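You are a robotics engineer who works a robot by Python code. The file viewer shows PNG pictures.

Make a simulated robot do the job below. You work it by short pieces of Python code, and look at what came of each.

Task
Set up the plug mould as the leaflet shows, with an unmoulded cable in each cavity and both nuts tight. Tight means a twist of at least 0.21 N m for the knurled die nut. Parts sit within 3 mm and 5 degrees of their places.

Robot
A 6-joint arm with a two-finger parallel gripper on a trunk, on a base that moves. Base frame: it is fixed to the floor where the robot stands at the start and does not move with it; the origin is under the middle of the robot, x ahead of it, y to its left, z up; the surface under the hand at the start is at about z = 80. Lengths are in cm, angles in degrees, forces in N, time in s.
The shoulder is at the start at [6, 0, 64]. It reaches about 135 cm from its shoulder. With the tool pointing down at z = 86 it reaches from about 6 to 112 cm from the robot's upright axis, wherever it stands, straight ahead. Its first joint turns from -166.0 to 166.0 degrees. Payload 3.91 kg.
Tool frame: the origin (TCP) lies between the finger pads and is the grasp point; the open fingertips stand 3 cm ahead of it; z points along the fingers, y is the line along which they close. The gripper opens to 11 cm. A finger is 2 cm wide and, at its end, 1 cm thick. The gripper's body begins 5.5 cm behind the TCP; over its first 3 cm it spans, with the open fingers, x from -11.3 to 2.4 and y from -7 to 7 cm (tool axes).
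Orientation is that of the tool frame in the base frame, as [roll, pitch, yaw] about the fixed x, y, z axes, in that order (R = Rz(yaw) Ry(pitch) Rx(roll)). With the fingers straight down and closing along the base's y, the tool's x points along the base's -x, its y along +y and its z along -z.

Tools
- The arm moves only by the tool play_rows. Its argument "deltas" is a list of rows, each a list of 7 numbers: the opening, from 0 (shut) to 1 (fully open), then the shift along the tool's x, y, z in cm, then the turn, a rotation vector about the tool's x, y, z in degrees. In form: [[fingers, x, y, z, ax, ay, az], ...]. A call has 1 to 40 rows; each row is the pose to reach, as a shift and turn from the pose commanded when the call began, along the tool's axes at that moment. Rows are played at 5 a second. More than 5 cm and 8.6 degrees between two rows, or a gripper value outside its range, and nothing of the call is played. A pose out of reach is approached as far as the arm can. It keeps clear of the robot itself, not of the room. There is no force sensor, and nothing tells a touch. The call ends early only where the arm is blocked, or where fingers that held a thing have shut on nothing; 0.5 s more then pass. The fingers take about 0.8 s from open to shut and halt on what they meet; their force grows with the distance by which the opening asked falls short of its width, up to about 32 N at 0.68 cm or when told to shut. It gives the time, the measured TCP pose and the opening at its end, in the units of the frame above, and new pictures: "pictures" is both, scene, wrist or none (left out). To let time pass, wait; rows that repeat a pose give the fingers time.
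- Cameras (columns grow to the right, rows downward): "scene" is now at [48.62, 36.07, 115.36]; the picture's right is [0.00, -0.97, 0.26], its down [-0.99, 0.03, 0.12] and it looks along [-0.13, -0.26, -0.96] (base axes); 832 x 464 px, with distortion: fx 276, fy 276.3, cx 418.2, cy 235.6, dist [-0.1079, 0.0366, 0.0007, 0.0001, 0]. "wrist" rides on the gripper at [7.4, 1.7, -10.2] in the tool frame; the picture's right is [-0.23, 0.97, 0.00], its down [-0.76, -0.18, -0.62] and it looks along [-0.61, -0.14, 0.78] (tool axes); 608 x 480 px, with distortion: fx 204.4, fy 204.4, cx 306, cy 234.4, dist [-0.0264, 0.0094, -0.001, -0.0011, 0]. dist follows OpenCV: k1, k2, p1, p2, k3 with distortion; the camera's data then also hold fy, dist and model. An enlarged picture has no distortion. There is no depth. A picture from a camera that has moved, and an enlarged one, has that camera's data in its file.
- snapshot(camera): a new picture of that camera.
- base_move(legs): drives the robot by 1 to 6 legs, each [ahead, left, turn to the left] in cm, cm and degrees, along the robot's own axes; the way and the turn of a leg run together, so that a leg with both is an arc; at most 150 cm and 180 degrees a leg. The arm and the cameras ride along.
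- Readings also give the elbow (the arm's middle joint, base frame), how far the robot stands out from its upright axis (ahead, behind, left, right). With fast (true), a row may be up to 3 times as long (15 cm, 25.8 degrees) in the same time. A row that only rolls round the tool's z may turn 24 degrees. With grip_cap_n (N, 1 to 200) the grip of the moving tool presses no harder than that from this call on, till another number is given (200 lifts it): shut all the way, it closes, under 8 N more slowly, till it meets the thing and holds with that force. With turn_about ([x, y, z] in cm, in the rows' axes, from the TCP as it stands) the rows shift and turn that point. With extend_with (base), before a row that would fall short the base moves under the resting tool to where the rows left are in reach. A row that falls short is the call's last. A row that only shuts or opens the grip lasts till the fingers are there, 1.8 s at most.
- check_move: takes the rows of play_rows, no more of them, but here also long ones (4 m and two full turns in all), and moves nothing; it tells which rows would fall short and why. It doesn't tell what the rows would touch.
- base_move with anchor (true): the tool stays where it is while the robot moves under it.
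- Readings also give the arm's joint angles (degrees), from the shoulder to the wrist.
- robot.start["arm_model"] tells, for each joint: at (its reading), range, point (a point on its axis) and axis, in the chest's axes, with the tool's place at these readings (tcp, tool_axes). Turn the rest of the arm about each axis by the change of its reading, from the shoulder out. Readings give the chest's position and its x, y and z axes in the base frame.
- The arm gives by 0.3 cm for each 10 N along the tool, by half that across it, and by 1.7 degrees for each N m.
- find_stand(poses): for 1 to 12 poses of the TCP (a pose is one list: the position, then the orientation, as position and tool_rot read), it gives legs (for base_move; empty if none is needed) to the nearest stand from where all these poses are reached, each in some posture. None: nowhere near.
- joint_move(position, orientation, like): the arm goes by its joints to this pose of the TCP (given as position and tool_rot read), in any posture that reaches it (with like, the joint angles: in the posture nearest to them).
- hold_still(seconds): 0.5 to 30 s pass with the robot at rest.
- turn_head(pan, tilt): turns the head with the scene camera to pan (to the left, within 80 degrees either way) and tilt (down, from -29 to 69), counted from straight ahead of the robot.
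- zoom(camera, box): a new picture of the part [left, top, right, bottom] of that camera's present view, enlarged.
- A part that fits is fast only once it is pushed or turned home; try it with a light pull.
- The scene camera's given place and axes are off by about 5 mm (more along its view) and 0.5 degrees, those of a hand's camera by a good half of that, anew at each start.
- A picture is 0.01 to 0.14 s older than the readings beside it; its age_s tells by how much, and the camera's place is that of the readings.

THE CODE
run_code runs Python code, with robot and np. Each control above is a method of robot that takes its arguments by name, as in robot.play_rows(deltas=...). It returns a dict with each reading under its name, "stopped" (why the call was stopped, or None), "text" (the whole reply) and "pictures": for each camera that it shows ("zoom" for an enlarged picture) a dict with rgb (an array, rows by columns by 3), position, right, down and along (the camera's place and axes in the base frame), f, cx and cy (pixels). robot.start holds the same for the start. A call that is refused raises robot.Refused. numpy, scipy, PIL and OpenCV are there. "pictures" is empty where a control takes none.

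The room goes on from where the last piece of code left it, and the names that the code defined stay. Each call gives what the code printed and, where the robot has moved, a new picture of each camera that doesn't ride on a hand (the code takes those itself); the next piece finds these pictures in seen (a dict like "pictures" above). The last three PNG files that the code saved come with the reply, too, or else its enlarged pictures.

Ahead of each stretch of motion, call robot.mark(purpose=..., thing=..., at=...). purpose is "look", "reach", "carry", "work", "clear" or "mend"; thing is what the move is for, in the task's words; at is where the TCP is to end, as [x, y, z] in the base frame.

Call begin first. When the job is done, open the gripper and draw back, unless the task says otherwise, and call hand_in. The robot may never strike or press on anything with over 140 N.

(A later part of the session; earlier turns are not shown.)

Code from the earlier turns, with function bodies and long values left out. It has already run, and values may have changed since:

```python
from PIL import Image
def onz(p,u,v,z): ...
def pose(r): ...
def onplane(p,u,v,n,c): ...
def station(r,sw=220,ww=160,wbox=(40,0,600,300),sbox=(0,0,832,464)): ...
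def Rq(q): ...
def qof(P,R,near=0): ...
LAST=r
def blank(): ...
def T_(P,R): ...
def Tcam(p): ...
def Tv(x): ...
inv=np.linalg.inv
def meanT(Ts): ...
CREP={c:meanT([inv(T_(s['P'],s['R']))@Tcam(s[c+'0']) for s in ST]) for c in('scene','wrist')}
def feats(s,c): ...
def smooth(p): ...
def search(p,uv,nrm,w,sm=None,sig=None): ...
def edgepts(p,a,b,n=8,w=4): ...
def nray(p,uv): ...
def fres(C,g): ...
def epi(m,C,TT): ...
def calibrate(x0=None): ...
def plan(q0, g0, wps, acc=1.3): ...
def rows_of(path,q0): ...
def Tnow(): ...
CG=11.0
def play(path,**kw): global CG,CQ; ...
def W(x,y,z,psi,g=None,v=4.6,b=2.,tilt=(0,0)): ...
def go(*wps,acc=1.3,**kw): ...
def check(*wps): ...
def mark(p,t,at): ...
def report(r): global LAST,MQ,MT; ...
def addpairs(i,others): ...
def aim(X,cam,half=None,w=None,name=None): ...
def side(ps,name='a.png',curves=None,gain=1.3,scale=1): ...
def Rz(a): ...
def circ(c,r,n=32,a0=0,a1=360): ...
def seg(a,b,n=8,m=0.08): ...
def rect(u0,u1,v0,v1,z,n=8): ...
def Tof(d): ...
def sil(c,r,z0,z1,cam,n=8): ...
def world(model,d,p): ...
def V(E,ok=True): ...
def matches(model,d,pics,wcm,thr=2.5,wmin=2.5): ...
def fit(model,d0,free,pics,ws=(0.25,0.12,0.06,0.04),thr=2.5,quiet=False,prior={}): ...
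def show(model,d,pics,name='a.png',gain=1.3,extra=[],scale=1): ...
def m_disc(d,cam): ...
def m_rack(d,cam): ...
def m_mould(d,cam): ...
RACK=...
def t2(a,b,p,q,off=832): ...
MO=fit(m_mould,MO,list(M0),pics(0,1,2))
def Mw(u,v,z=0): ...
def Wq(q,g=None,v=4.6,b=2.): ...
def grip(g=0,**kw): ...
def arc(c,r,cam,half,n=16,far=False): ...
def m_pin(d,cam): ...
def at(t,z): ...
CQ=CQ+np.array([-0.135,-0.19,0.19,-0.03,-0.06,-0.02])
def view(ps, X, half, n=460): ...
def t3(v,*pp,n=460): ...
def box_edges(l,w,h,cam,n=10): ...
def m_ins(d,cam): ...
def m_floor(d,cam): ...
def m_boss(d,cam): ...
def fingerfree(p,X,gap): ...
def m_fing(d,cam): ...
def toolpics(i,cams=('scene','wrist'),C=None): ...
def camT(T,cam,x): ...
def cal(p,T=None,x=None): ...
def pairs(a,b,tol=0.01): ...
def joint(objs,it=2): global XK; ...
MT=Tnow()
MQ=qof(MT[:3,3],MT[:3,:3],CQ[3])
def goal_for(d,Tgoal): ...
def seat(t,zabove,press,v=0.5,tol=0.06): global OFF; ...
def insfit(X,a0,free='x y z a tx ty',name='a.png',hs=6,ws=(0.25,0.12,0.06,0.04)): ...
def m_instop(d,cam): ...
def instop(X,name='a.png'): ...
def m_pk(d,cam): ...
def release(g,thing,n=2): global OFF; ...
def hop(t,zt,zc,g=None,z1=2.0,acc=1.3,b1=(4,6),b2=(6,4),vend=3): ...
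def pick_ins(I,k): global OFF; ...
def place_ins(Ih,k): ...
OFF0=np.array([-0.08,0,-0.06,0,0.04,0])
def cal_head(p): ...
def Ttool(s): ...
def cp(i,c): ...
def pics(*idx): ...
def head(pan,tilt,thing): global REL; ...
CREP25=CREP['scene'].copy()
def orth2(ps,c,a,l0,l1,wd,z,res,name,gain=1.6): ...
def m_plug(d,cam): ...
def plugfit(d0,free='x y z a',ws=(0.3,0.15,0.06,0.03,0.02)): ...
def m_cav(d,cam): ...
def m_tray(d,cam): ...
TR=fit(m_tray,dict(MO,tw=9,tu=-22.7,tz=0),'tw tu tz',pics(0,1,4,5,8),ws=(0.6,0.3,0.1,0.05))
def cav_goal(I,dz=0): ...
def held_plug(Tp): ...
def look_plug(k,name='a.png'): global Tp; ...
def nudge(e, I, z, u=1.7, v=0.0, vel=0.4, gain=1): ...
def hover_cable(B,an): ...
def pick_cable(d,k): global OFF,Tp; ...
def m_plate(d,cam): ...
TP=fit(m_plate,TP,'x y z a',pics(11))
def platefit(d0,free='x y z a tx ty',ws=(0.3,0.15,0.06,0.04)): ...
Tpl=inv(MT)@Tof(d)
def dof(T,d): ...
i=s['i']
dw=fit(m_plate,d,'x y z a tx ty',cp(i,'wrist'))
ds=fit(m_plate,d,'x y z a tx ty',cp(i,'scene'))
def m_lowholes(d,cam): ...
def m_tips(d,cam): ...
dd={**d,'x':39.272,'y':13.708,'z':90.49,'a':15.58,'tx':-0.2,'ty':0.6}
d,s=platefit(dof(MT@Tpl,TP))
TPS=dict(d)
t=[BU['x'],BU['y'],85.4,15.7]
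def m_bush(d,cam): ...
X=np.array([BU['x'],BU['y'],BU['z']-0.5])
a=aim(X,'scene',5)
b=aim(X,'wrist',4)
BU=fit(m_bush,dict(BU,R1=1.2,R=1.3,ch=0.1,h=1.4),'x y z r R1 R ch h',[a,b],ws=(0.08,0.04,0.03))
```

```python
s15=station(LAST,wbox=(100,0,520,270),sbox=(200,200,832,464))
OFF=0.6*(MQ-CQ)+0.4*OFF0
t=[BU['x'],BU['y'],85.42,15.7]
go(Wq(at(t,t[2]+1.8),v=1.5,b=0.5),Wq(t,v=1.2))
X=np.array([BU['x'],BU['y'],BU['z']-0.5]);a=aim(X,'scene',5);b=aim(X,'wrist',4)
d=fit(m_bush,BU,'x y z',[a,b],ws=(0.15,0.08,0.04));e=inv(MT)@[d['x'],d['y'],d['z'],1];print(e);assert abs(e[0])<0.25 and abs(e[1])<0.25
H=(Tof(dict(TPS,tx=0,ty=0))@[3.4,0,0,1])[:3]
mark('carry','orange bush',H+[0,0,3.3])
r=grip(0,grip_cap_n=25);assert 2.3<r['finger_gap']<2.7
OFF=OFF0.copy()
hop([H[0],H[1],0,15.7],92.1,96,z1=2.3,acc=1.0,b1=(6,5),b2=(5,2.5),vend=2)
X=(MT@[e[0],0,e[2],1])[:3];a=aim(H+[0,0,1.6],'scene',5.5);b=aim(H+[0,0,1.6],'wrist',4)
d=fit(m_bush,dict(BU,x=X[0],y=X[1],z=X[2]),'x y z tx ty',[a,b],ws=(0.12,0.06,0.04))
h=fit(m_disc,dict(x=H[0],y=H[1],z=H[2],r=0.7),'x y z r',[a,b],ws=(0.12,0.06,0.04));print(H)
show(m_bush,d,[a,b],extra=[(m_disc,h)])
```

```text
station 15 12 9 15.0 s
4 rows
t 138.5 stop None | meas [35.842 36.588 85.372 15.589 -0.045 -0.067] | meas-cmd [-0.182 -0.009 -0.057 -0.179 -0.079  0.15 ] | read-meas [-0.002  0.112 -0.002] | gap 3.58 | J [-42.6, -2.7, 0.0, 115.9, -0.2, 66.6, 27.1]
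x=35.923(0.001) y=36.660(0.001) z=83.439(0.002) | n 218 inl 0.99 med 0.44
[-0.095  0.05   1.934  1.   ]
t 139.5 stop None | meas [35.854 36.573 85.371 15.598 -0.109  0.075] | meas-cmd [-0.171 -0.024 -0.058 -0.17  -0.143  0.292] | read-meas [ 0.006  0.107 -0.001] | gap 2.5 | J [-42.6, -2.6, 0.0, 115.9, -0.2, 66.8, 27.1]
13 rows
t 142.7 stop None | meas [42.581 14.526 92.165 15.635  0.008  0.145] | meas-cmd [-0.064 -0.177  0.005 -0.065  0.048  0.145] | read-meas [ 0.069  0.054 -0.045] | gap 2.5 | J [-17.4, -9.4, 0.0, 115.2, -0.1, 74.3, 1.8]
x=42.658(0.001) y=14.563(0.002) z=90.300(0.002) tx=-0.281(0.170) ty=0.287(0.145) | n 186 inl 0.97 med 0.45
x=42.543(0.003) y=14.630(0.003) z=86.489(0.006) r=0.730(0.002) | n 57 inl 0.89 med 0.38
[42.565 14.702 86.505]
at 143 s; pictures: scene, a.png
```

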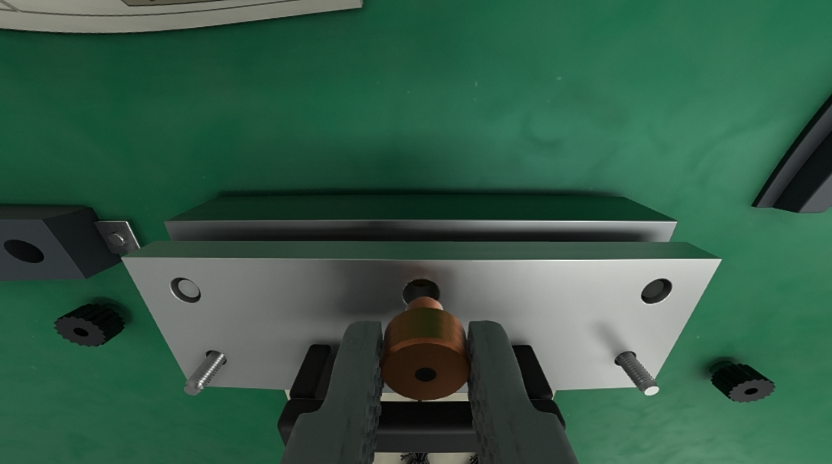

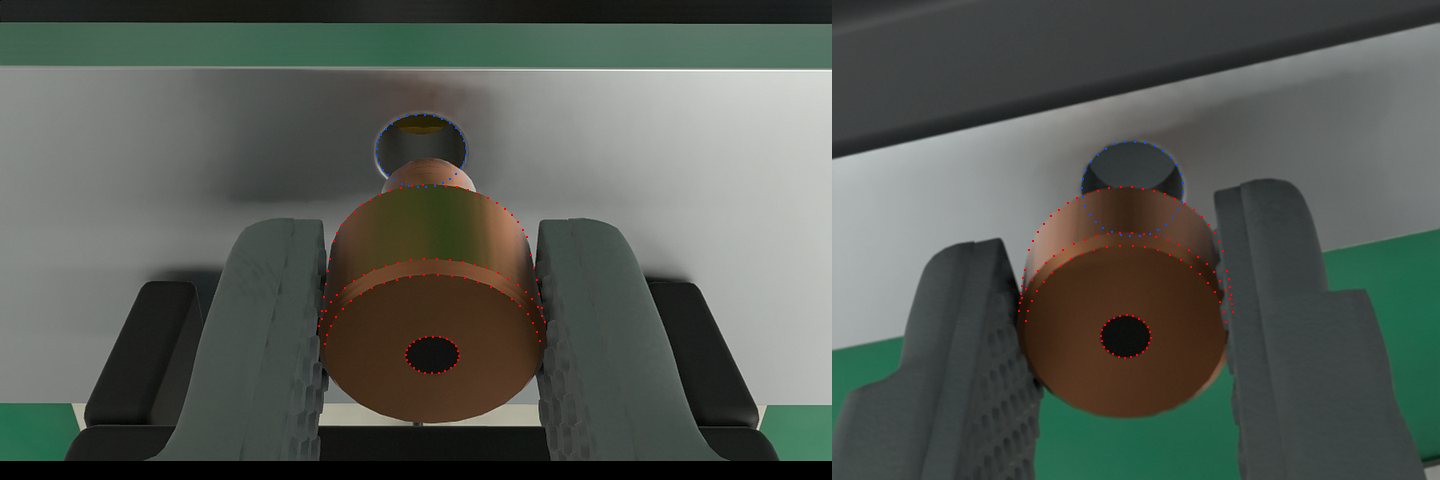

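```python
s16=station(LAST,wbox=(40,0,600,270),sbox=(0,180,832,464))
t=MQ.copy();t[0]+=h['x']-(d['x']-0.01);t[1]+=h['y']-(d['y']-0.01);t[2]+=87.82-d['z'];print(t)
seat(t,1.65,0.35)
X=(MT@[e[0],0,1.87,1])[:3];a=aim(H+[0,0,0.7],'scene',4.5);b=aim(H+[0,0,0.7],'wrist',3.5)
d=fit(m_bush,dict(BU,x=X[0],y=X[1],z=X[2]),'x y z tx ty',[a,b],ws=(0.12,0.06,0.04));print(inv(MT)@[d['x'],d['y'],d['z'],1],MQ-t)
side([a,b])
```

```text
station 16 15 12 21.6 s
[42.475 14.603 89.686 15.635  0.008  0.145]
2 rows
t 143.7 stop None | meas [42.461 14.606 91.305 15.635  0.018  0.144] | meas-cmd [-0.079 -0.173 -0.026 -0.065  0.058  0.144] | read-meas [ 0.079 -0.056 -0.055] | gap 2.5 | J [-17.5, -9.4, 0.0, 116.0, -0.1, 73.3, 1.9]
err [-0.015  0.003 -0.031  0.     0.009 -0.   ]
6 rows
t 145.0 stop None | meas [42.463 14.649 89.709 15.635  0.065  0.111] | meas-cmd [-0.092 -0.127  0.348 -0.065  0.114  0.11 ] | read-meas [-0.023 -0.029 -0.109] | gap 2.5 | J [-17.5, -9.0, 0.0, 117.4, 0.0, 71.5, 1.9]
x=42.545(0.002) y=14.685(0.002) z=87.845(0.002) tx=-0.088(0.207) ty=0.332(0.165) | n 174 inl 0.95 med 0.45
[-0.092  0.009  1.864  1.   ] [-0.013  0.046  0.024  0.     0.056 -0.034]
at 145 s; pictures: scene, a.png
```

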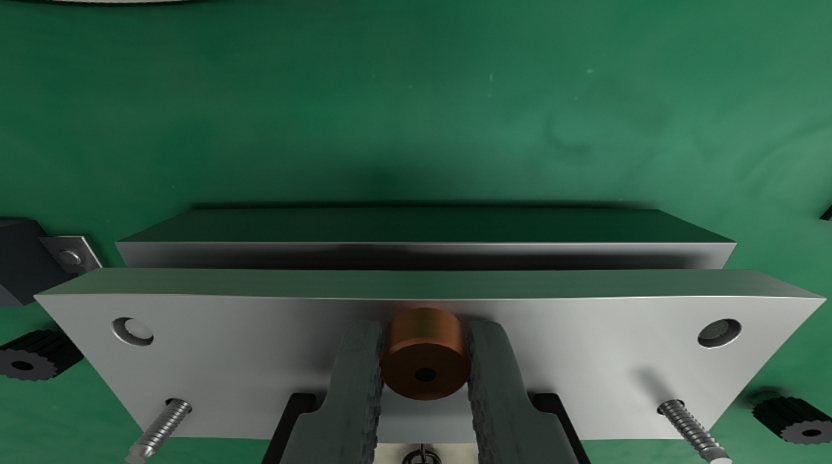

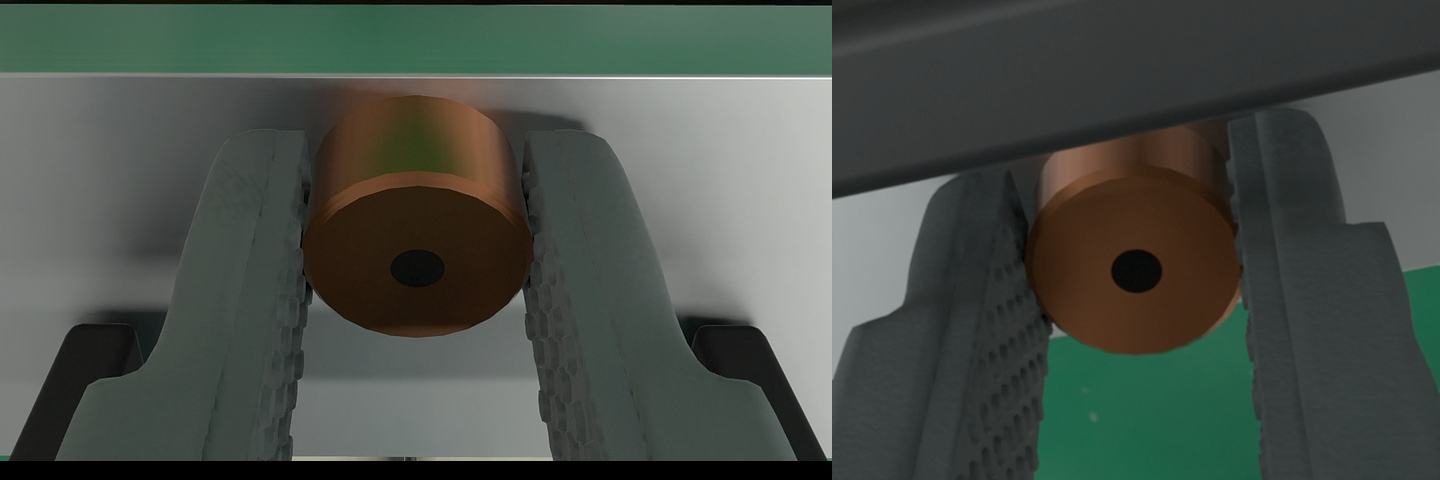

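```python
N1=np.array([28.9,35.6,81.2]);N2=np.array([38.0,-13.6,81.2])
v=[view(cp(15,'scene'),N1,2.3,360),view(cp(15,'wrist'),N1,2.3,360),view(cp(8,'scene'),N1,2.3,360),view(cp(8,'wrist'),N1,2.3,360)]
v2=[view(cp(4,'scene'),N2,2.3,360),view(cp(11,'scene'),N2,2.3,360),view(cp(16,'scene'),N2,2.3,360),view(cp(16,'wrist'),N2,2.3,360)]
Image.fromarray(np.vstack([np.hstack([(255*(p['rgb']/255.)**(1/2.0)).astype(np.uint8) for p in vv]) for vv in(v,v2)])).save('a.png')
a=aim(Mw(-0.6,10,3.5),'scene',2.5);b=aim(Mw(-0.6,-10,3.5),'wrist',2);side([a,b],'b.png')
```

```text
at 145 s; pictures: a.png, b.png
```

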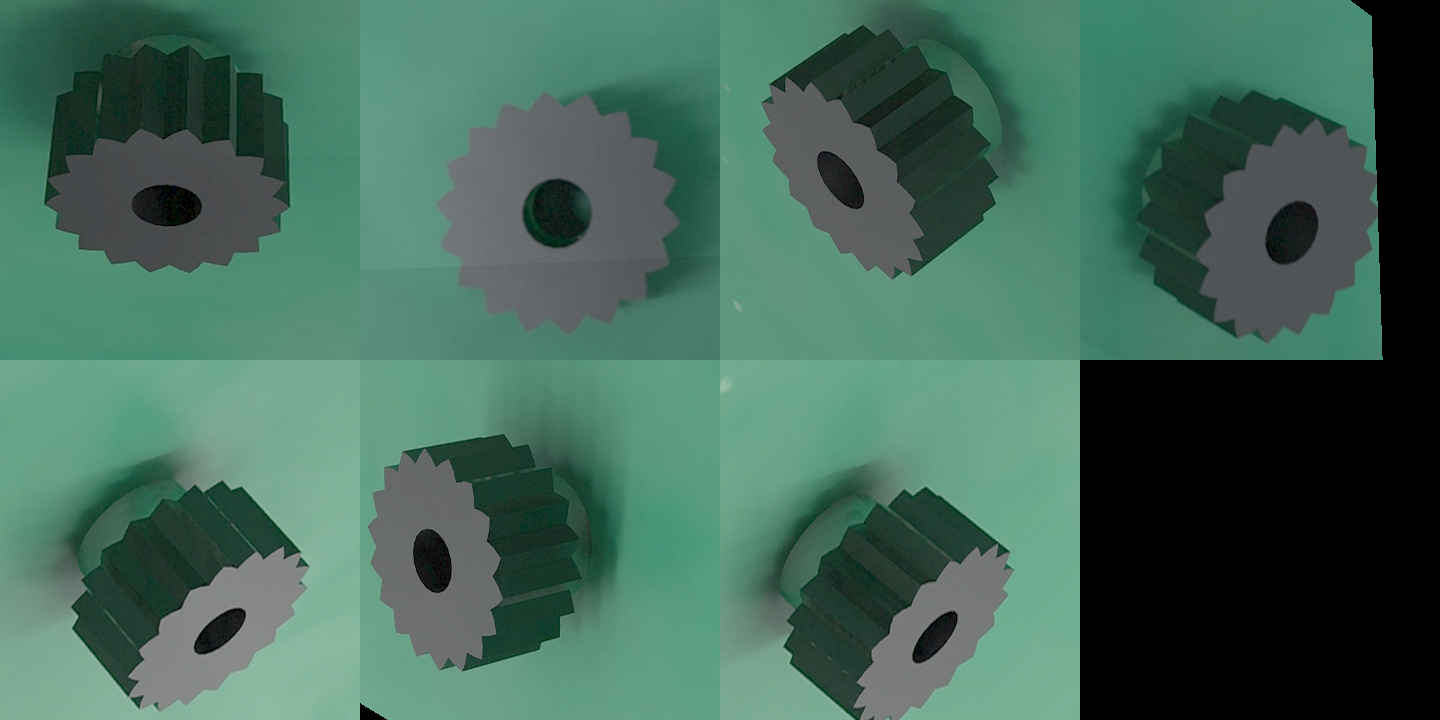

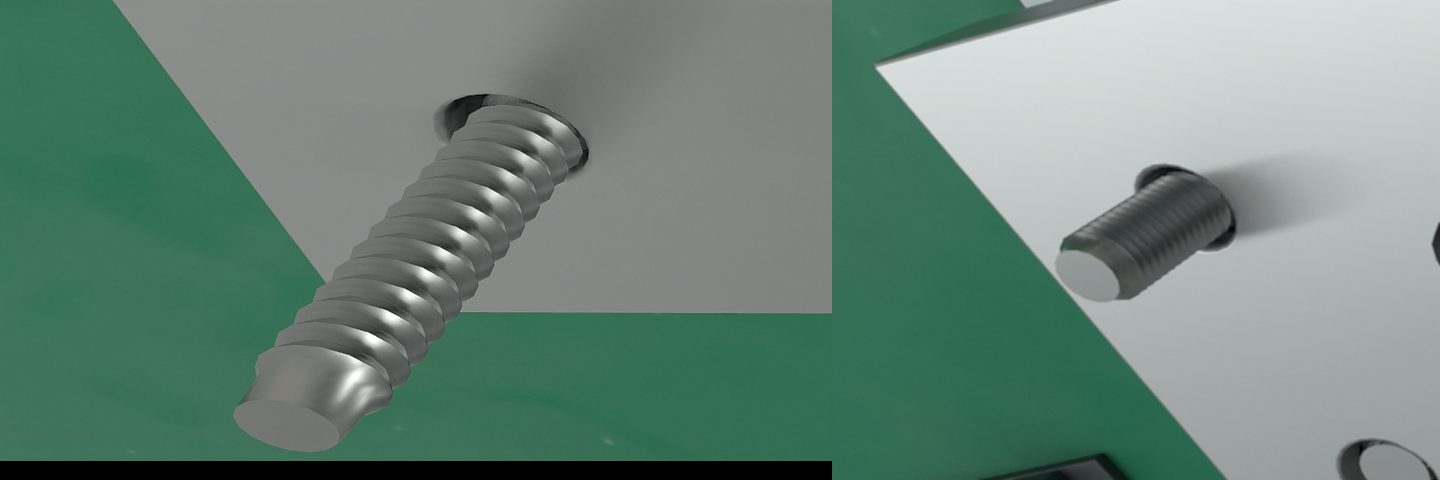

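```python
c1=t3(v,(166,205),(557,213),(841,180),(1291,232),n=360);c2=t3(v2,(220,631-360),(432,561-360),(934,637-360),None,n=360);print(c1,c2)
tp=onz(v[1],545-360,92,c1[0][2])-c1[0];print(tp,np.hypot(*tp[:2]))
def m_nut(d,cam):
    E=[circ([0,0,0],d['r'],32)];a=np.radians(np.arange(37)*10);rr=np.where(np.arange(37)%2==0,d['Ro'],d['Ri']);Pn=np.c_[rr*np.cos(a),rr*np.sin(a),0*a]
    return np.vstack(E+[seg(Pn[i],Pn[i+1],2,0.33) for i in range(36)])
NU=dict(x=c1[0][0],y=c1[0][1],z=c1[0][2],a=np.degrees(np.arctan2(tp[1],tp[0]))%20,r=0.42,Ro=1.5,Ri=1.3)
NU=fit(m_nut,NU,list(NU),pics(15,8,5),ws=(0.08,0.05,0.03))
release(3.4,'orange bush')
psi=NU['a']+20*round((105-NU['a'])/20)   # pads (at psi+90) then face the gap between two teeth
t=[NU['x'],NU['y'],NU['z']+1.7,psi];print(t)
mark('reach','knurled die nut',t)
r=hop(t,NU['z']+5.0,96,4.2,z1=3.4,b1=(2.5,6),b2=(5,6))
def nutfit(d0,free='x y z a',name='a.png',ws=(0.15,0.08,0.05,0.03),dz=-0.8,hs=5):
    X=np.array([d0['x'],d0['y'],d0['z']+dz]);a=aim(X,'scene',hs);b=aim(X,'wrist',hs-1.2)
    h=fit(m_disc,{k:d0[k] for k in 'xyzr'},'x y z',[a,b],ws=(0.25,0.12,0.05),quiet=True);best=None
    for da in(0,5,10,-5):
        dd=fit(m_nut,{**d0,**h,'a':d0['a']+da},'a',[a,b],ws=(0.06,0.03),quiet=True);n=sum(len(m[1]) for m in matches(m_nut,dd,[a,b],0.02))
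        if best is None or n>best[0]: best=(n,dd)
    d=fit(m_nut,best[1],free,[a,b],ws=(0.05,0.03));show(m_nut,d,[a,b],name,gain=1.7);return d,a,b
NU1,a,b=nutfit(NU)
```

```text
(array([29.284, 35.85 , 81.919]), [0.005, 0.007, 0.007, 0.005]) (array([ 36.947, -14.444,  81.953]), [0.025, 0.03, 0.014])
[-1.474 -0.145  0.   ] 1.4809499053431057
x=29.292(0.001) y=35.853(0.001) z=81.930(0.001) a=5.840(0.032) r=0.426(0.001) Ro=1.514(0.002) Ri=1.311(0.002) | n 1278 inl 0.98 med 0.31
t 145.6 stop None | meas [42.485 14.669 89.654 15.625  0.04   0.232] | meas-cmd [-0.069 -0.108 -0.135 -0.075  0.089  0.232] | read-meas [-0.035 -0.029 -0.104] | gap 3.39 | J [-17.5, -8.9, 0.0, 117.4, 0.0, 71.6, 1.9]
[29.29169619001758, 35.85300523500996, 83.63030864207452, 105.84029952193536]
18 rows
t 149.6 stop None | meas [ 29.449  35.768  87.024 105.874  -0.145   0.056] | meas-cmd [ 0.077 -0.085  0.033  0.034 -0.105  0.056] | read-meas [-0.059  0.152 -0.024] | gap 3.99 | J [-47.0, -8.1, 0.0, 119.5, -0.1, 68.6, -58.8]
x=29.307(0.002) y=35.855(0.001) z=81.872(0.002) a=5.811(0.089) | n 212 inl 0.99 med 0.62
at 150 s; pictures: scene, a.png
```

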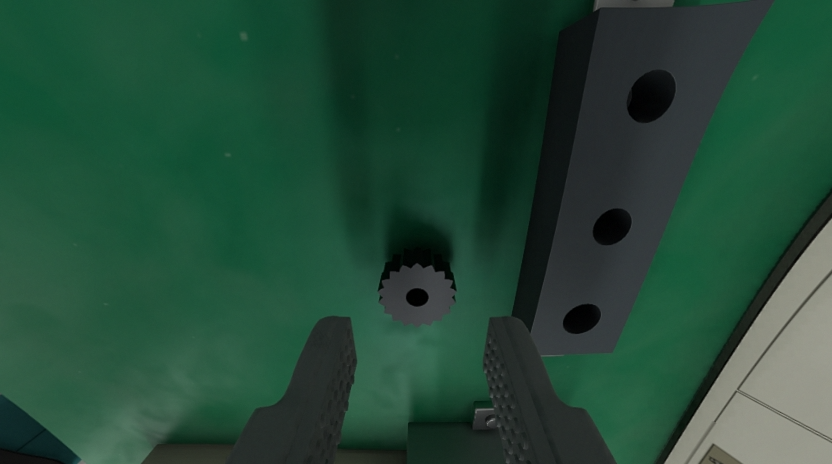

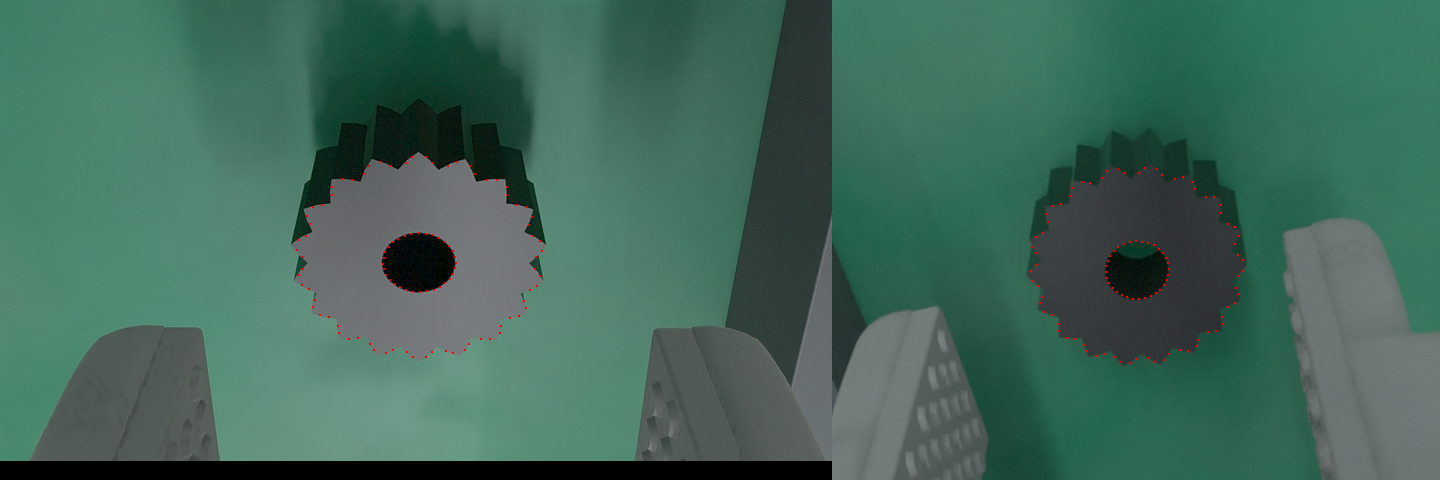

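```python
s17=station(LAST)
def pick_nut(N,psi,sgn,psi1):
    global OFF
    OFF=0.6*(MQ-CQ)+0.4*OFF0
    t=[N['x'],N['y'],83.5,psi]
    go(Wq(at(t,t[2]+2.2),v=1.5,b=0.5),Wq(t,v=1.2))
    d,a,b=nutfit(N,name='b.png');e=inv(MT)@[d['x'],d['y'],d['z'],1];print(e);assert abs(e[0])<0.15 and abs(e[1])<0.25
    H=Mw(-0.6,10*sgn,4.38);mark('carry','knurled die nut',H+[0,0,3.3])
    r=grip(0,grip_cap_n=200);assert 2.6<r['finger_gap']<3.1
    OFF=OFF0.copy()
    hop([H[0],H[1],0,psi1],H[2]+3.57+0.55,95,z1=1,acc=1.0,b1=(6,4),b2=(4,1.8),vend=1.5)
    X=(MT@[e[0],0,e[2],1])[:3]
    d,a,b=nutfit({**d,'x':X[0],'y':X[1],'z':X[2],'a':d['a']+psi1-psi},'x y z a tx ty',dz=-2,hs=6.5);return d,a,b
d,a,b=pick_nut(NU1,105.8,1,197)
s18=station(LAST)
```

```text
station 17 25 12 26.1 s
4 rows
t 150.8 stop None | meas [ 29.318  35.798  83.463 105.861  -0.136   0.055] | meas-cmd [ 0.025 -0.108 -0.041  0.081 -0.183  0.089] | read-meas [-0.028  0.032  0.097] | gap 3.99 | J [-47.1, -7.0, 0.0, 122.4, -0.1, 64.6, -58.7]
x=29.306(0.002) y=35.860(0.002) z=81.886(0.002) a=5.861(0.086) | n 212 inl 0.98 med 0.52
[-0.066 -0.008  1.577  1.   ]
t 151.4 stop None | meas [ 29.305  35.844  83.449 105.862  -0.204   0.097] | meas-cmd [ 0.013 -0.062 -0.055  0.082 -0.251  0.131] | read-meas [-0.035  0.026  0.091] | gap 2.79 | J [-47.2, -6.9, 0.0, 122.3, -0.2, 64.6, -58.6]
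19 rows
t 155.6 stop None | meas [ 36.045  23.194  92.497 196.697  -0.043  -0.002] | meas-cmd [-0.004 -0.005  0.027 -0.303 -0.003 -0.002] | read-meas [ 0.085 -0.014 -0.107] | gap 2.79 | J [-30.0, -12.1, 0.0, 117.2, 0.0, 74.8, -166.6]
x=35.999(0.002) y=23.203(0.002) z=90.940(0.002) a=96.701(0.116) tx=-0.142(0.132) ty=0.059(0.106) | n 182 inl 0.86 med 0.55
station 18 25 12 27.3 s
at 156 s; pictures: scene, b.png, a.png
```

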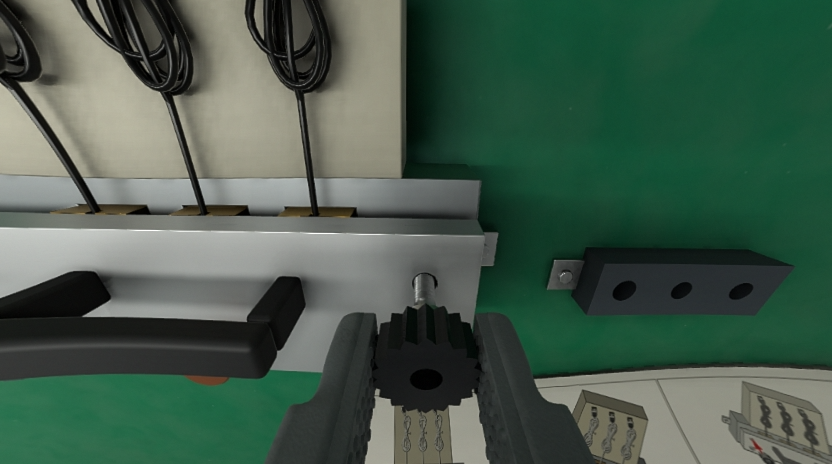

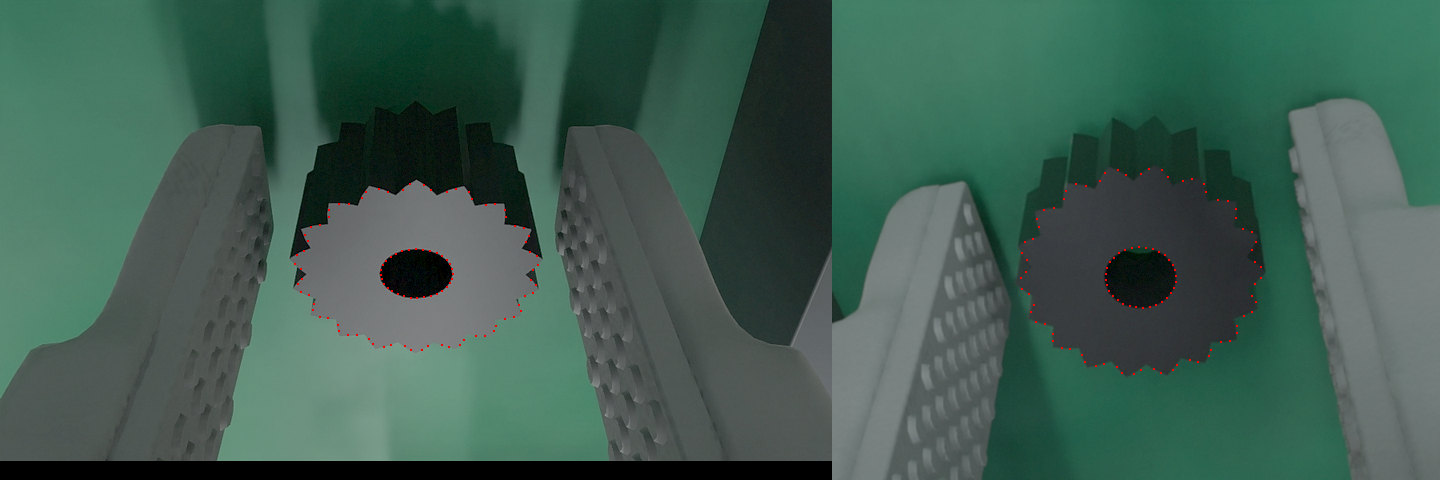

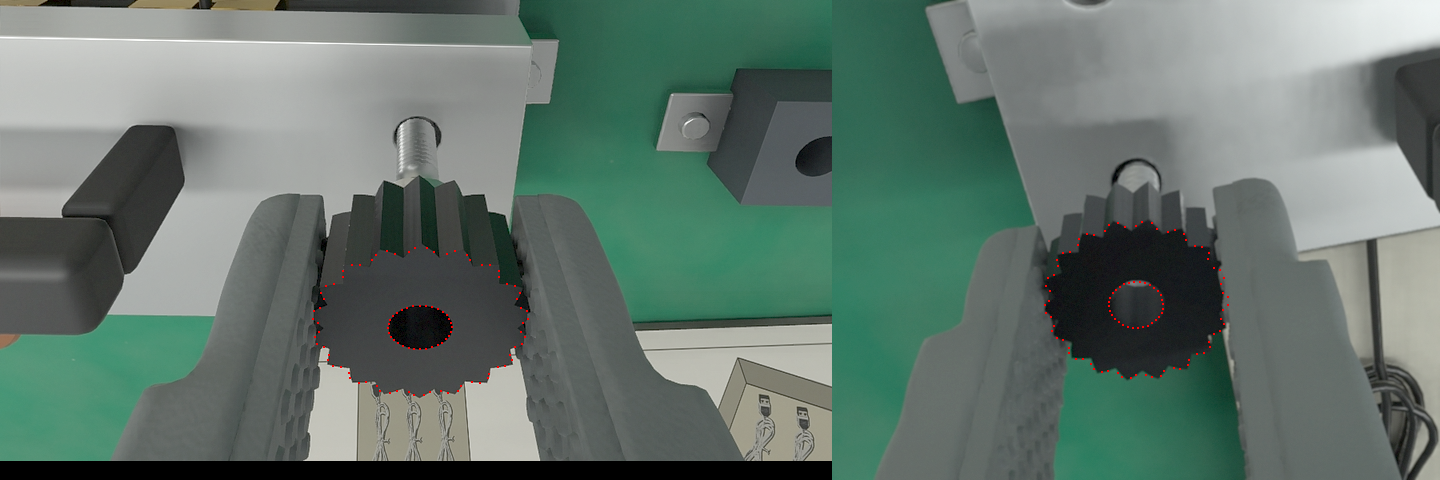

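```python
P16=fit(m_plate,dict(TPS,x=39.27,y=13.72,tx=0,ty=0),'x y z a',pics(16),ws=(0.12,0.06,0.04))
TIP={}
for sg in(1,-1):
    H=Mw(-0.6,10*sg,4.38);h=fit(m_disc,dict(x=H[0],y=H[1],z=H[2],r=0.29),'x y z r',pics(16),ws=(0.1,0.05,0.03));TIP[sg]=inv(Tof(P16))@[h['x'],h['y'],h['z'],1];print(H,TIP[sg])
P18=fit(m_plate,P16,'x y z a',pics(18),ws=(0.12,0.06,0.04));print(Tof(P18)@TIP[1])
for c in('scene','wrist'):
    p_=fit(m_plate,P18,'x y',cp(18,c),ws=(0.12,0.06,0.04));n_=fit(m_nut,d,'x y',cp(18,c),ws=(0.06,0.04));print(Tof(p_)@TIP[1]-Tof(n_)@[0,0,-2,1])
fit(m_rack,RACK,'x y z a',pics(18));print(inv(MT)@[d['x'],d['y'],d['z'],1]);print(LAST['text']);blank()
```

```text
x=39.257(0.001) y=13.724(0.001) z=86.515(0.001) a=15.488(0.007) | n 981 inl 0.73 med 1.21
x=35.958(0.001) y=23.176(0.002) z=88.238(0.002) r=0.301(0.001) | n 182 inl 0.94 med 0.14
[35.969 23.199 88.29 ] [-0.655  9.99   1.722  1.   ]
x=41.369(0.002) y=3.921(0.003) z=88.231(0.002) r=0.302(0.001) | n 132 inl 0.97 med 0.28
[41.368  3.942 88.29 ] [ -0.582 -10.01    1.716   1.   ]
x=39.259(0.001) y=13.785(0.001) z=86.530(0.002) a=15.553(0.012) | n 330 inl 0.71 med 0.80
[35.949 23.234 88.253  1.   ]
x=39.256(0.002) y=13.787(0.002) | n 120 inl 0.83 med 0.36
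x=35.999(0.002) y=23.213(0.001) | n 148 inl 1.00 med 0.30
[-0.05   0.027 -0.688  0.   ]
x=39.263(0.002) y=13.776(0.003) | n 213 inl 0.64 med 1.20
x=36.003(0.002) y=23.183(0.002) | n 179 inl 0.93 med 0.69
[-0.048  0.047 -0.688  0.   ]
x=34.810(0.002) y=40.588(0.005) z=82.010(0.004) a=15.716(0.041) | n 228 inl 0.86 med 0.76
[-0.042 -0.023  1.557  1.   ]
time_s: 155.6
position: [36.13, 23.18, 92.39]
tool_rot: [-179.8, 0.0, 16.8]
finger_gap: 2.79
joint angles: [-30.0, -12.1, 0.0, 117.2, 0.0, 74.8, -166.6]
elbow: [-11.36, -3.66, 122.73]
joints allow a turn about the tool's z of: [340.0, 0.0]
robot x, y, heading: [-10.21, 0.0, -0.1]
stands out: [56.2, 30.5, 30.5, 30.5]
chest position: [-4.03, 0.05, 63.97]
chest axes: [[1.0, 0.0, -0.0018], [0.0, 1.0, -0.0005], [0.0018, 0.0005, 1.0]]
head pan, tilt: [0.0, 25.0]
at 156 s; pictures: a.png
```

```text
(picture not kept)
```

```python
OFF=MQ-CQ;t=MQ.copy();t[0]-=0.05;t[1]+=0.035;z_touch=MQ[2]-0.69
go(Wq(at(t,MQ[2]-0.25),v=0.4,b=0.05),Wq(at(t,z_touch-0.45),v=0.3),acc=0.25);print('in by',z_touch-MQ[2],MQ-t)
def nut_now(d,zt=1.56,name='a.png',free='x y z a tx ty'):
    X=(MT@[0,0,zt,1])[:3];d,a,b=nutfit({**d,'x':X[0],'y':X[1],'z':X[2],'tx':0,'ty':0},free,name,dz=-1.5,hs=5);print('in hand',inv(MT)@[d['x'],d['y'],d['z'],1],'phase',(d['a']-MQ[3]+10)%20-10,'gap to plate',d['z']-2-86.52);return d
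d=nut_now(d)
```

```text
5 rows
t 157.1 stop None | meas [ 35.936  23.216  91.282 197.162  -0.069   0.041] | meas-cmd [-0.063 -0.019 -0.048  0.162 -0.029  0.041] | read-meas [ 0.044  0.024 -0.002] | gap 2.79 | J [-30.1, -11.9, 0.0, 118.3, 0.0, 73.5, -167.0]
in by 0.5258917291402412 [-0.059 -0.013 -1.216  0.466 -0.026  0.043]
x=35.881(0.002) y=23.223(0.002) z=89.729(0.002) a=97.502(0.107) tx=0.085(0.126) ty=-0.088(0.102) | n 180 inl 0.81 med 0.60
in hand [-0.049 -0.025  1.553  1.   ] phase 0.33952262824760737 gap to plate 1.2089961085670353
at 157 s; pictures: scene, a.png
```

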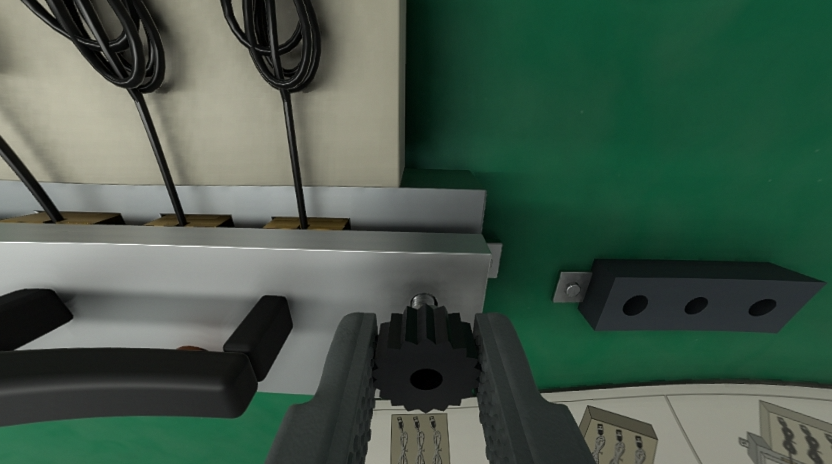

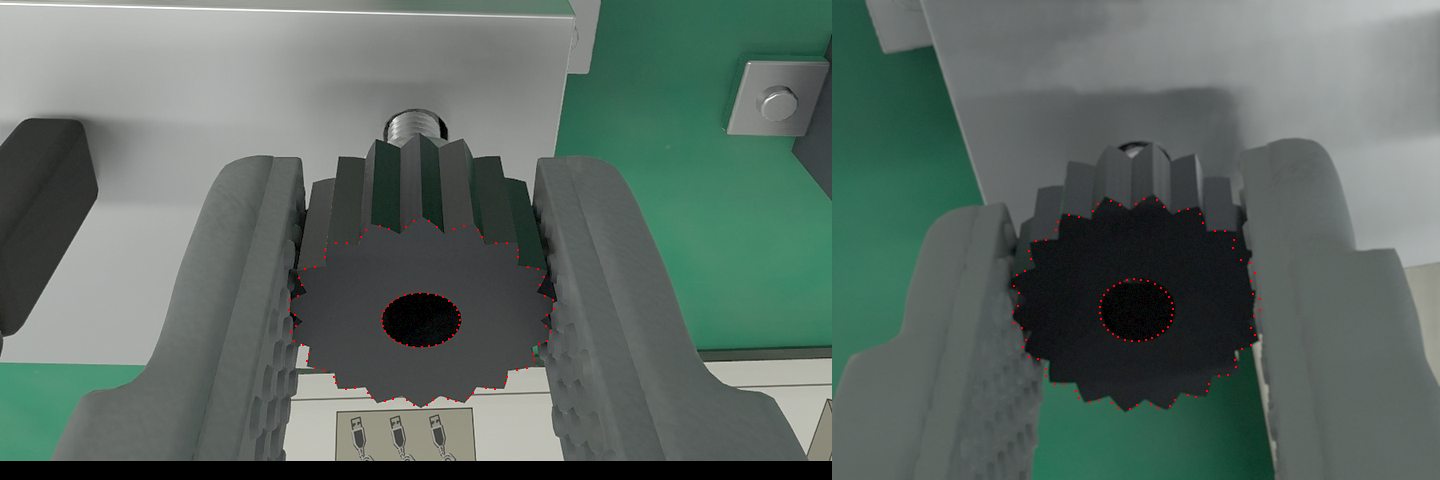

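```python
def Wc(q,g=None,v=4.6,b=0): return dict(q=np.array(q,float),g=CG if g is None else g,v=v,b=b)
q=CQ.copy();q[0]+=0.05
for k in range(3):
    q[2]-=0.4;go(Wc(q,v=0.3),acc=0.3)
    if (MQ-CQ)[2]>0.08: break
d=nut_now(d)
```

```text
3 rows
t 158.1 stop None | meas [ 35.946  23.224  90.88  197.158  -0.087   0.049] | meas-cmd [-0.103 -0.01  -0.05   0.158 -0.047  0.049] | read-meas [ 0.074 -0.004  0.04 ] | gap 2.79 | J [-30.1, -11.8, 0.0, 118.7, 0.0, 73.1, -167.0]
3 rows
t 158.8 stop None | meas [ 35.972  23.195  90.593 197.179  -0.107   0.103] | meas-cmd [-0.077 -0.039  0.063  0.179 -0.067  0.103] | read-meas [-0.032 -0.065  0.037] | gap 2.78 | J [-30.1, -11.7, 0.0, 118.9, 0.0, 72.8, -167.1]
3 rows
t 159.5 stop None | meas [ 35.975  23.189  90.59  197.172  -0.04    0.065] | meas-cmd [-0.075 -0.046  0.46   0.172 -0.     0.065] | read-meas [-0.035 -0.059  0.04 ] | gap 2.77 | J [-30.1, -11.7, 0.0, 118.9, 0.1, 72.8, -167.1]
x=35.958(0.002) y=23.195(0.003) z=88.999(0.002) a=99.608(0.121) tx=0.074(0.157) ty=-0.192(0.126) | n 178 inl 0.88 med 0.94
in hand [-0.012 -0.012  1.591  1.   ] phase 2.4366434184219514 gap to plate 0.47852643926924543
at 160 s; pictures: scene, a.png
```

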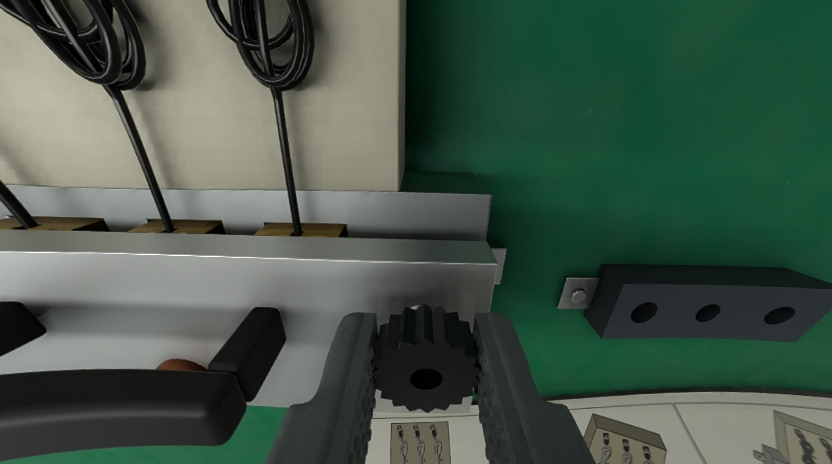

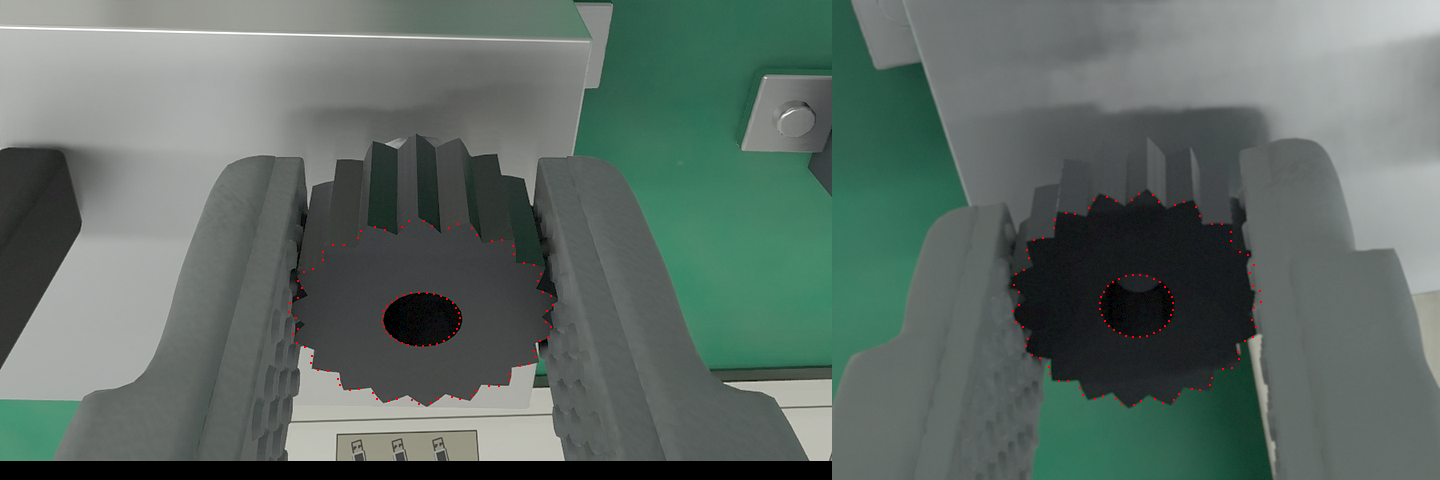

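```python
def roll_path(q0,psi1,g,dz0=0,dz1=0,dxy=(0,0),vmax=23):
    tot=psi1-q0[3];A=abs(tot);n=2
    while True:
        st=np.minimum(vmax,8.0*np.minimum(np.arange(1,n+1),np.arange(n,0,-1)))
        if st.sum()>=A: break
        n+=1
    cum=np.cumsum(st)/st.sum()*tot;P=[]
    for i,c in enumerate(cum):
        q=np.array(q0,float);q[3]+=c;q[2]+=dz0+(dz1 if i==n-1 else 0);q[:2]+=dxy;P.append(np.r_[q,g])
    return P
mark('work','knurled die nut',MQ)
z0=d['z'];p0=MQ[3]
play(roll_path(CQ,-137,0,dz0=0.27))
d=nut_now({**d,'a':d['a']+MQ[3]-p0});print('pitch',(z0-d['z'])/(p0-MQ[3])*360)
```

```text
t 163.4 stop None | meas [  35.958   23.187   90.47  -136.955   -0.069   -0.188] | meas-cmd [-0.091 -0.048  0.07   0.045 -0.029 -0.188] | read-meas [-0.008  0.073  0.04 ] | gap 2.77 | J [-30.1, -11.8, 0.0, 119.1, -0.1, 72.5, 167.1]
x=35.938(0.002) y=23.206(0.002) z=88.887(0.002) a=-234.077(0.107) tx=-0.073(0.110) ty=0.030(0.109) | n 177 inl 0.77 med 0.53
in hand [-0.004 -0.033  1.583  1.   ] phase 2.8779189292437195 gap to plate 0.36693621743864924
pitch 0.12023107581082007
at 163 s; pictures: scene, a.png
```

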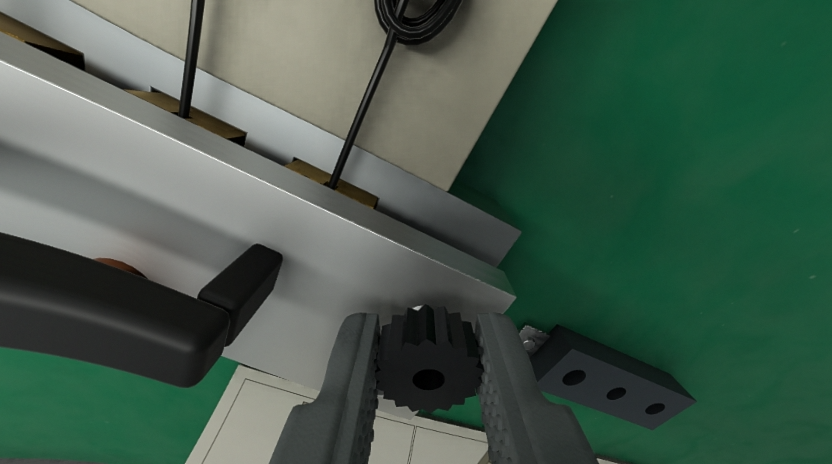

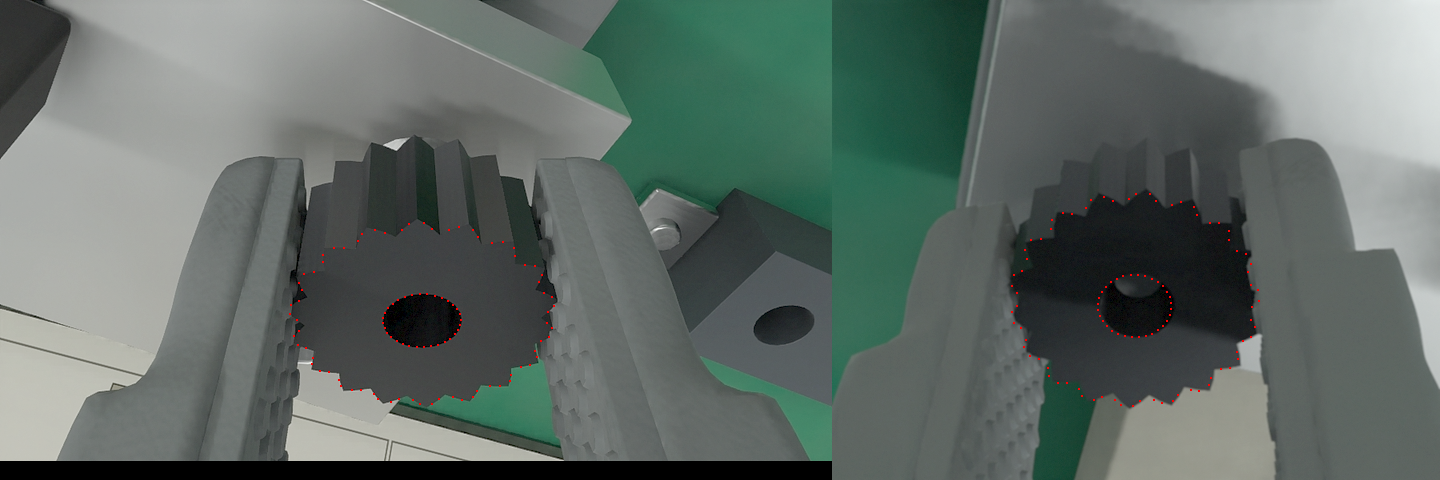

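```python
def stroke(hi,lo,dxy=(0,0),dz=-0.06):
    P=[np.r_[CQ,3.9]];P+=roll_path(P[-1][:6],hi,3.9,dxy=dxy);P.append(np.r_[P[-1][:6],0]);P+=roll_path(P[-1][:6],lo,0,dz0=dz,dz1=dz)
    print(len(P),'rows');return play(P)
ph=d['a']-MQ[3]-336
stroke(199,-139,dxy=(-0.01,-0.02));d=nut_now({**d,'a':MQ[3]+ph},1.47,'b.png')
ph=d['a']-MQ[3]-338
stroke(199,-139);d=nut_now({**d,'a':MQ[3]+ph},1.47)
```

```text
36 rows
t 171.9 stop None | meas [  35.972   23.189   90.243 -138.831   -0.092    0.092] | meas-cmd [-0.068 -0.025 -0.037  0.169 -0.052  0.092] | read-meas [ 0.038 -0.039  0.037] | gap 2.78 | J [-30.0, -11.6, 0.0, 119.2, 0.0, 72.5, 168.9]
x=35.957(0.002) y=23.187(0.002) z=88.775(0.002) a=-571.977(0.114) tx=0.172(0.154) ty=0.043(0.139) | n 175 inl 0.81 med 0.71
in hand [-0.009 -0.009  1.468  1.   ] phase 6.853901546982456 gap to plate 0.2551387532966203
36 rows
t 180.4 stop None | meas [  35.972   23.199   90.13  -139.143   -0.126   -0.007] | meas-cmd [-0.067 -0.016 -0.03  -0.143 -0.086 -0.007] | read-meas [ 0.058 -0.049  0.06 ] | gap 2.8 | J [-30.1, -11.7, 0.0, 119.3, -0.1, 72.3, 169.3]
x=35.942(0.002) y=23.211(0.002) z=88.655(0.002) a=-910.165(0.112) tx=-0.015(0.107) ty=0.146(0.113) | n 178 inl 0.80 med 0.62
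in hand [-0.013 -0.032  1.475  1.   ] phase 8.978060409761838 gap to plate 0.13471626354886723
at 180 s; pictures: scene, b.png, a.png
```

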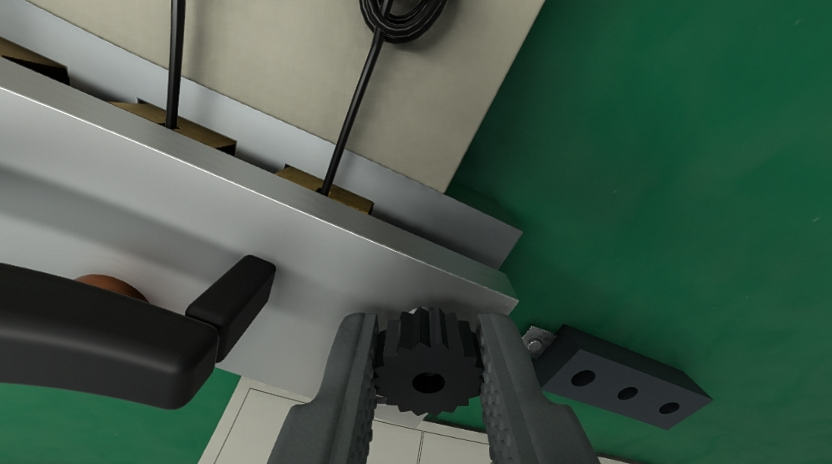

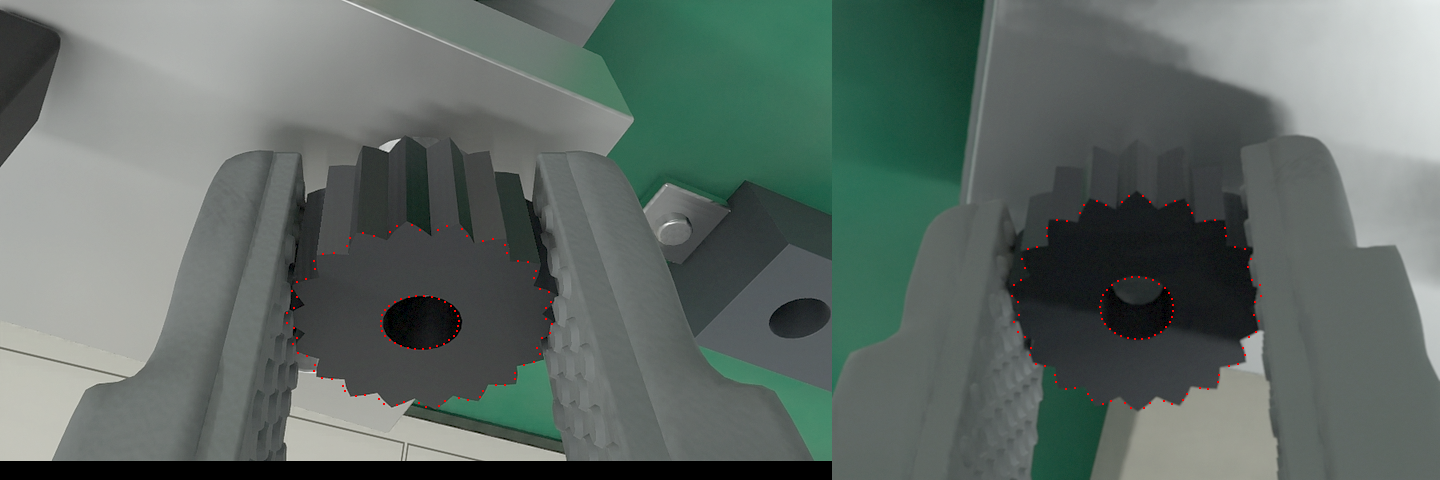

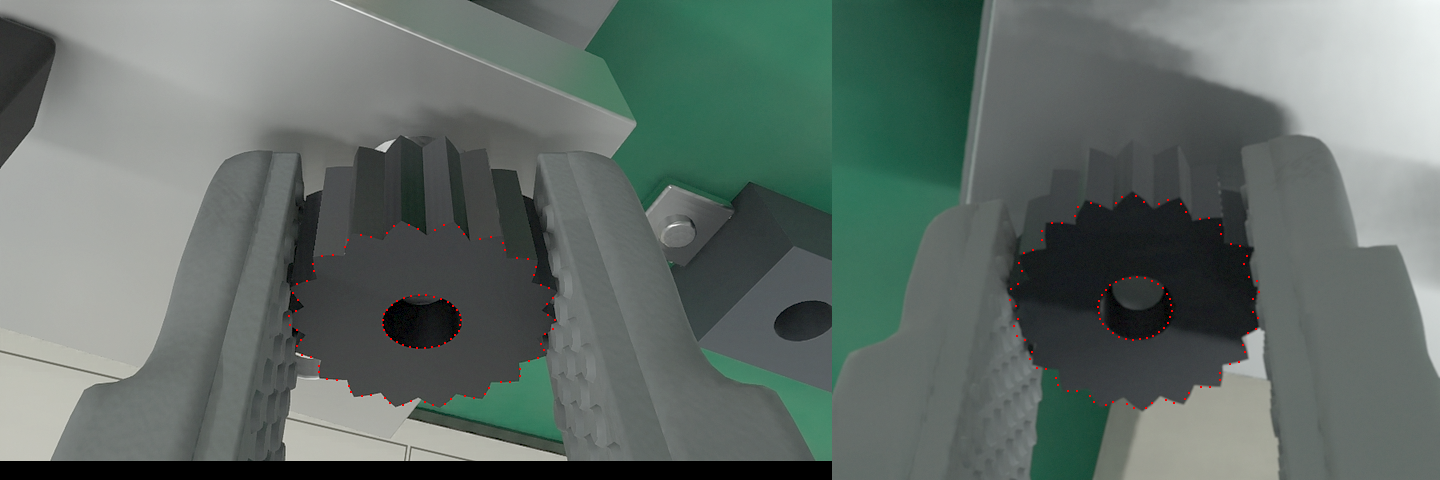

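```python
ph=d['a']-MQ[3]-338
stroke(199,-139);d=nut_now({**d,'a':MQ[3]+ph},1.47)
```

```text
36 rows
t 188.9 stop None | meas [  35.987   23.208   90.064 -139.236   -0.007    0.041] | meas-cmd [-0.053 -0.007  0.024 -0.236  0.033  0.041] | read-meas [-0.077 -0.038  0.046] | gap 2.79 | J [-30.0, -11.6, 0.0, 119.4, 0.1, 72.2, 169.3]
x=35.940(0.002) y=23.211(0.002) z=88.542(0.002) a=-1248.568(0.126) tx=-0.002(0.117) ty=0.107(0.121) | n 178 inl 0.81 med 0.73
in hand [-0.032 -0.032  1.523  1.   ] phase -9.332384940719066 gap to plate 0.021563309366385397
at 189 s; pictures: scene, a.png
```

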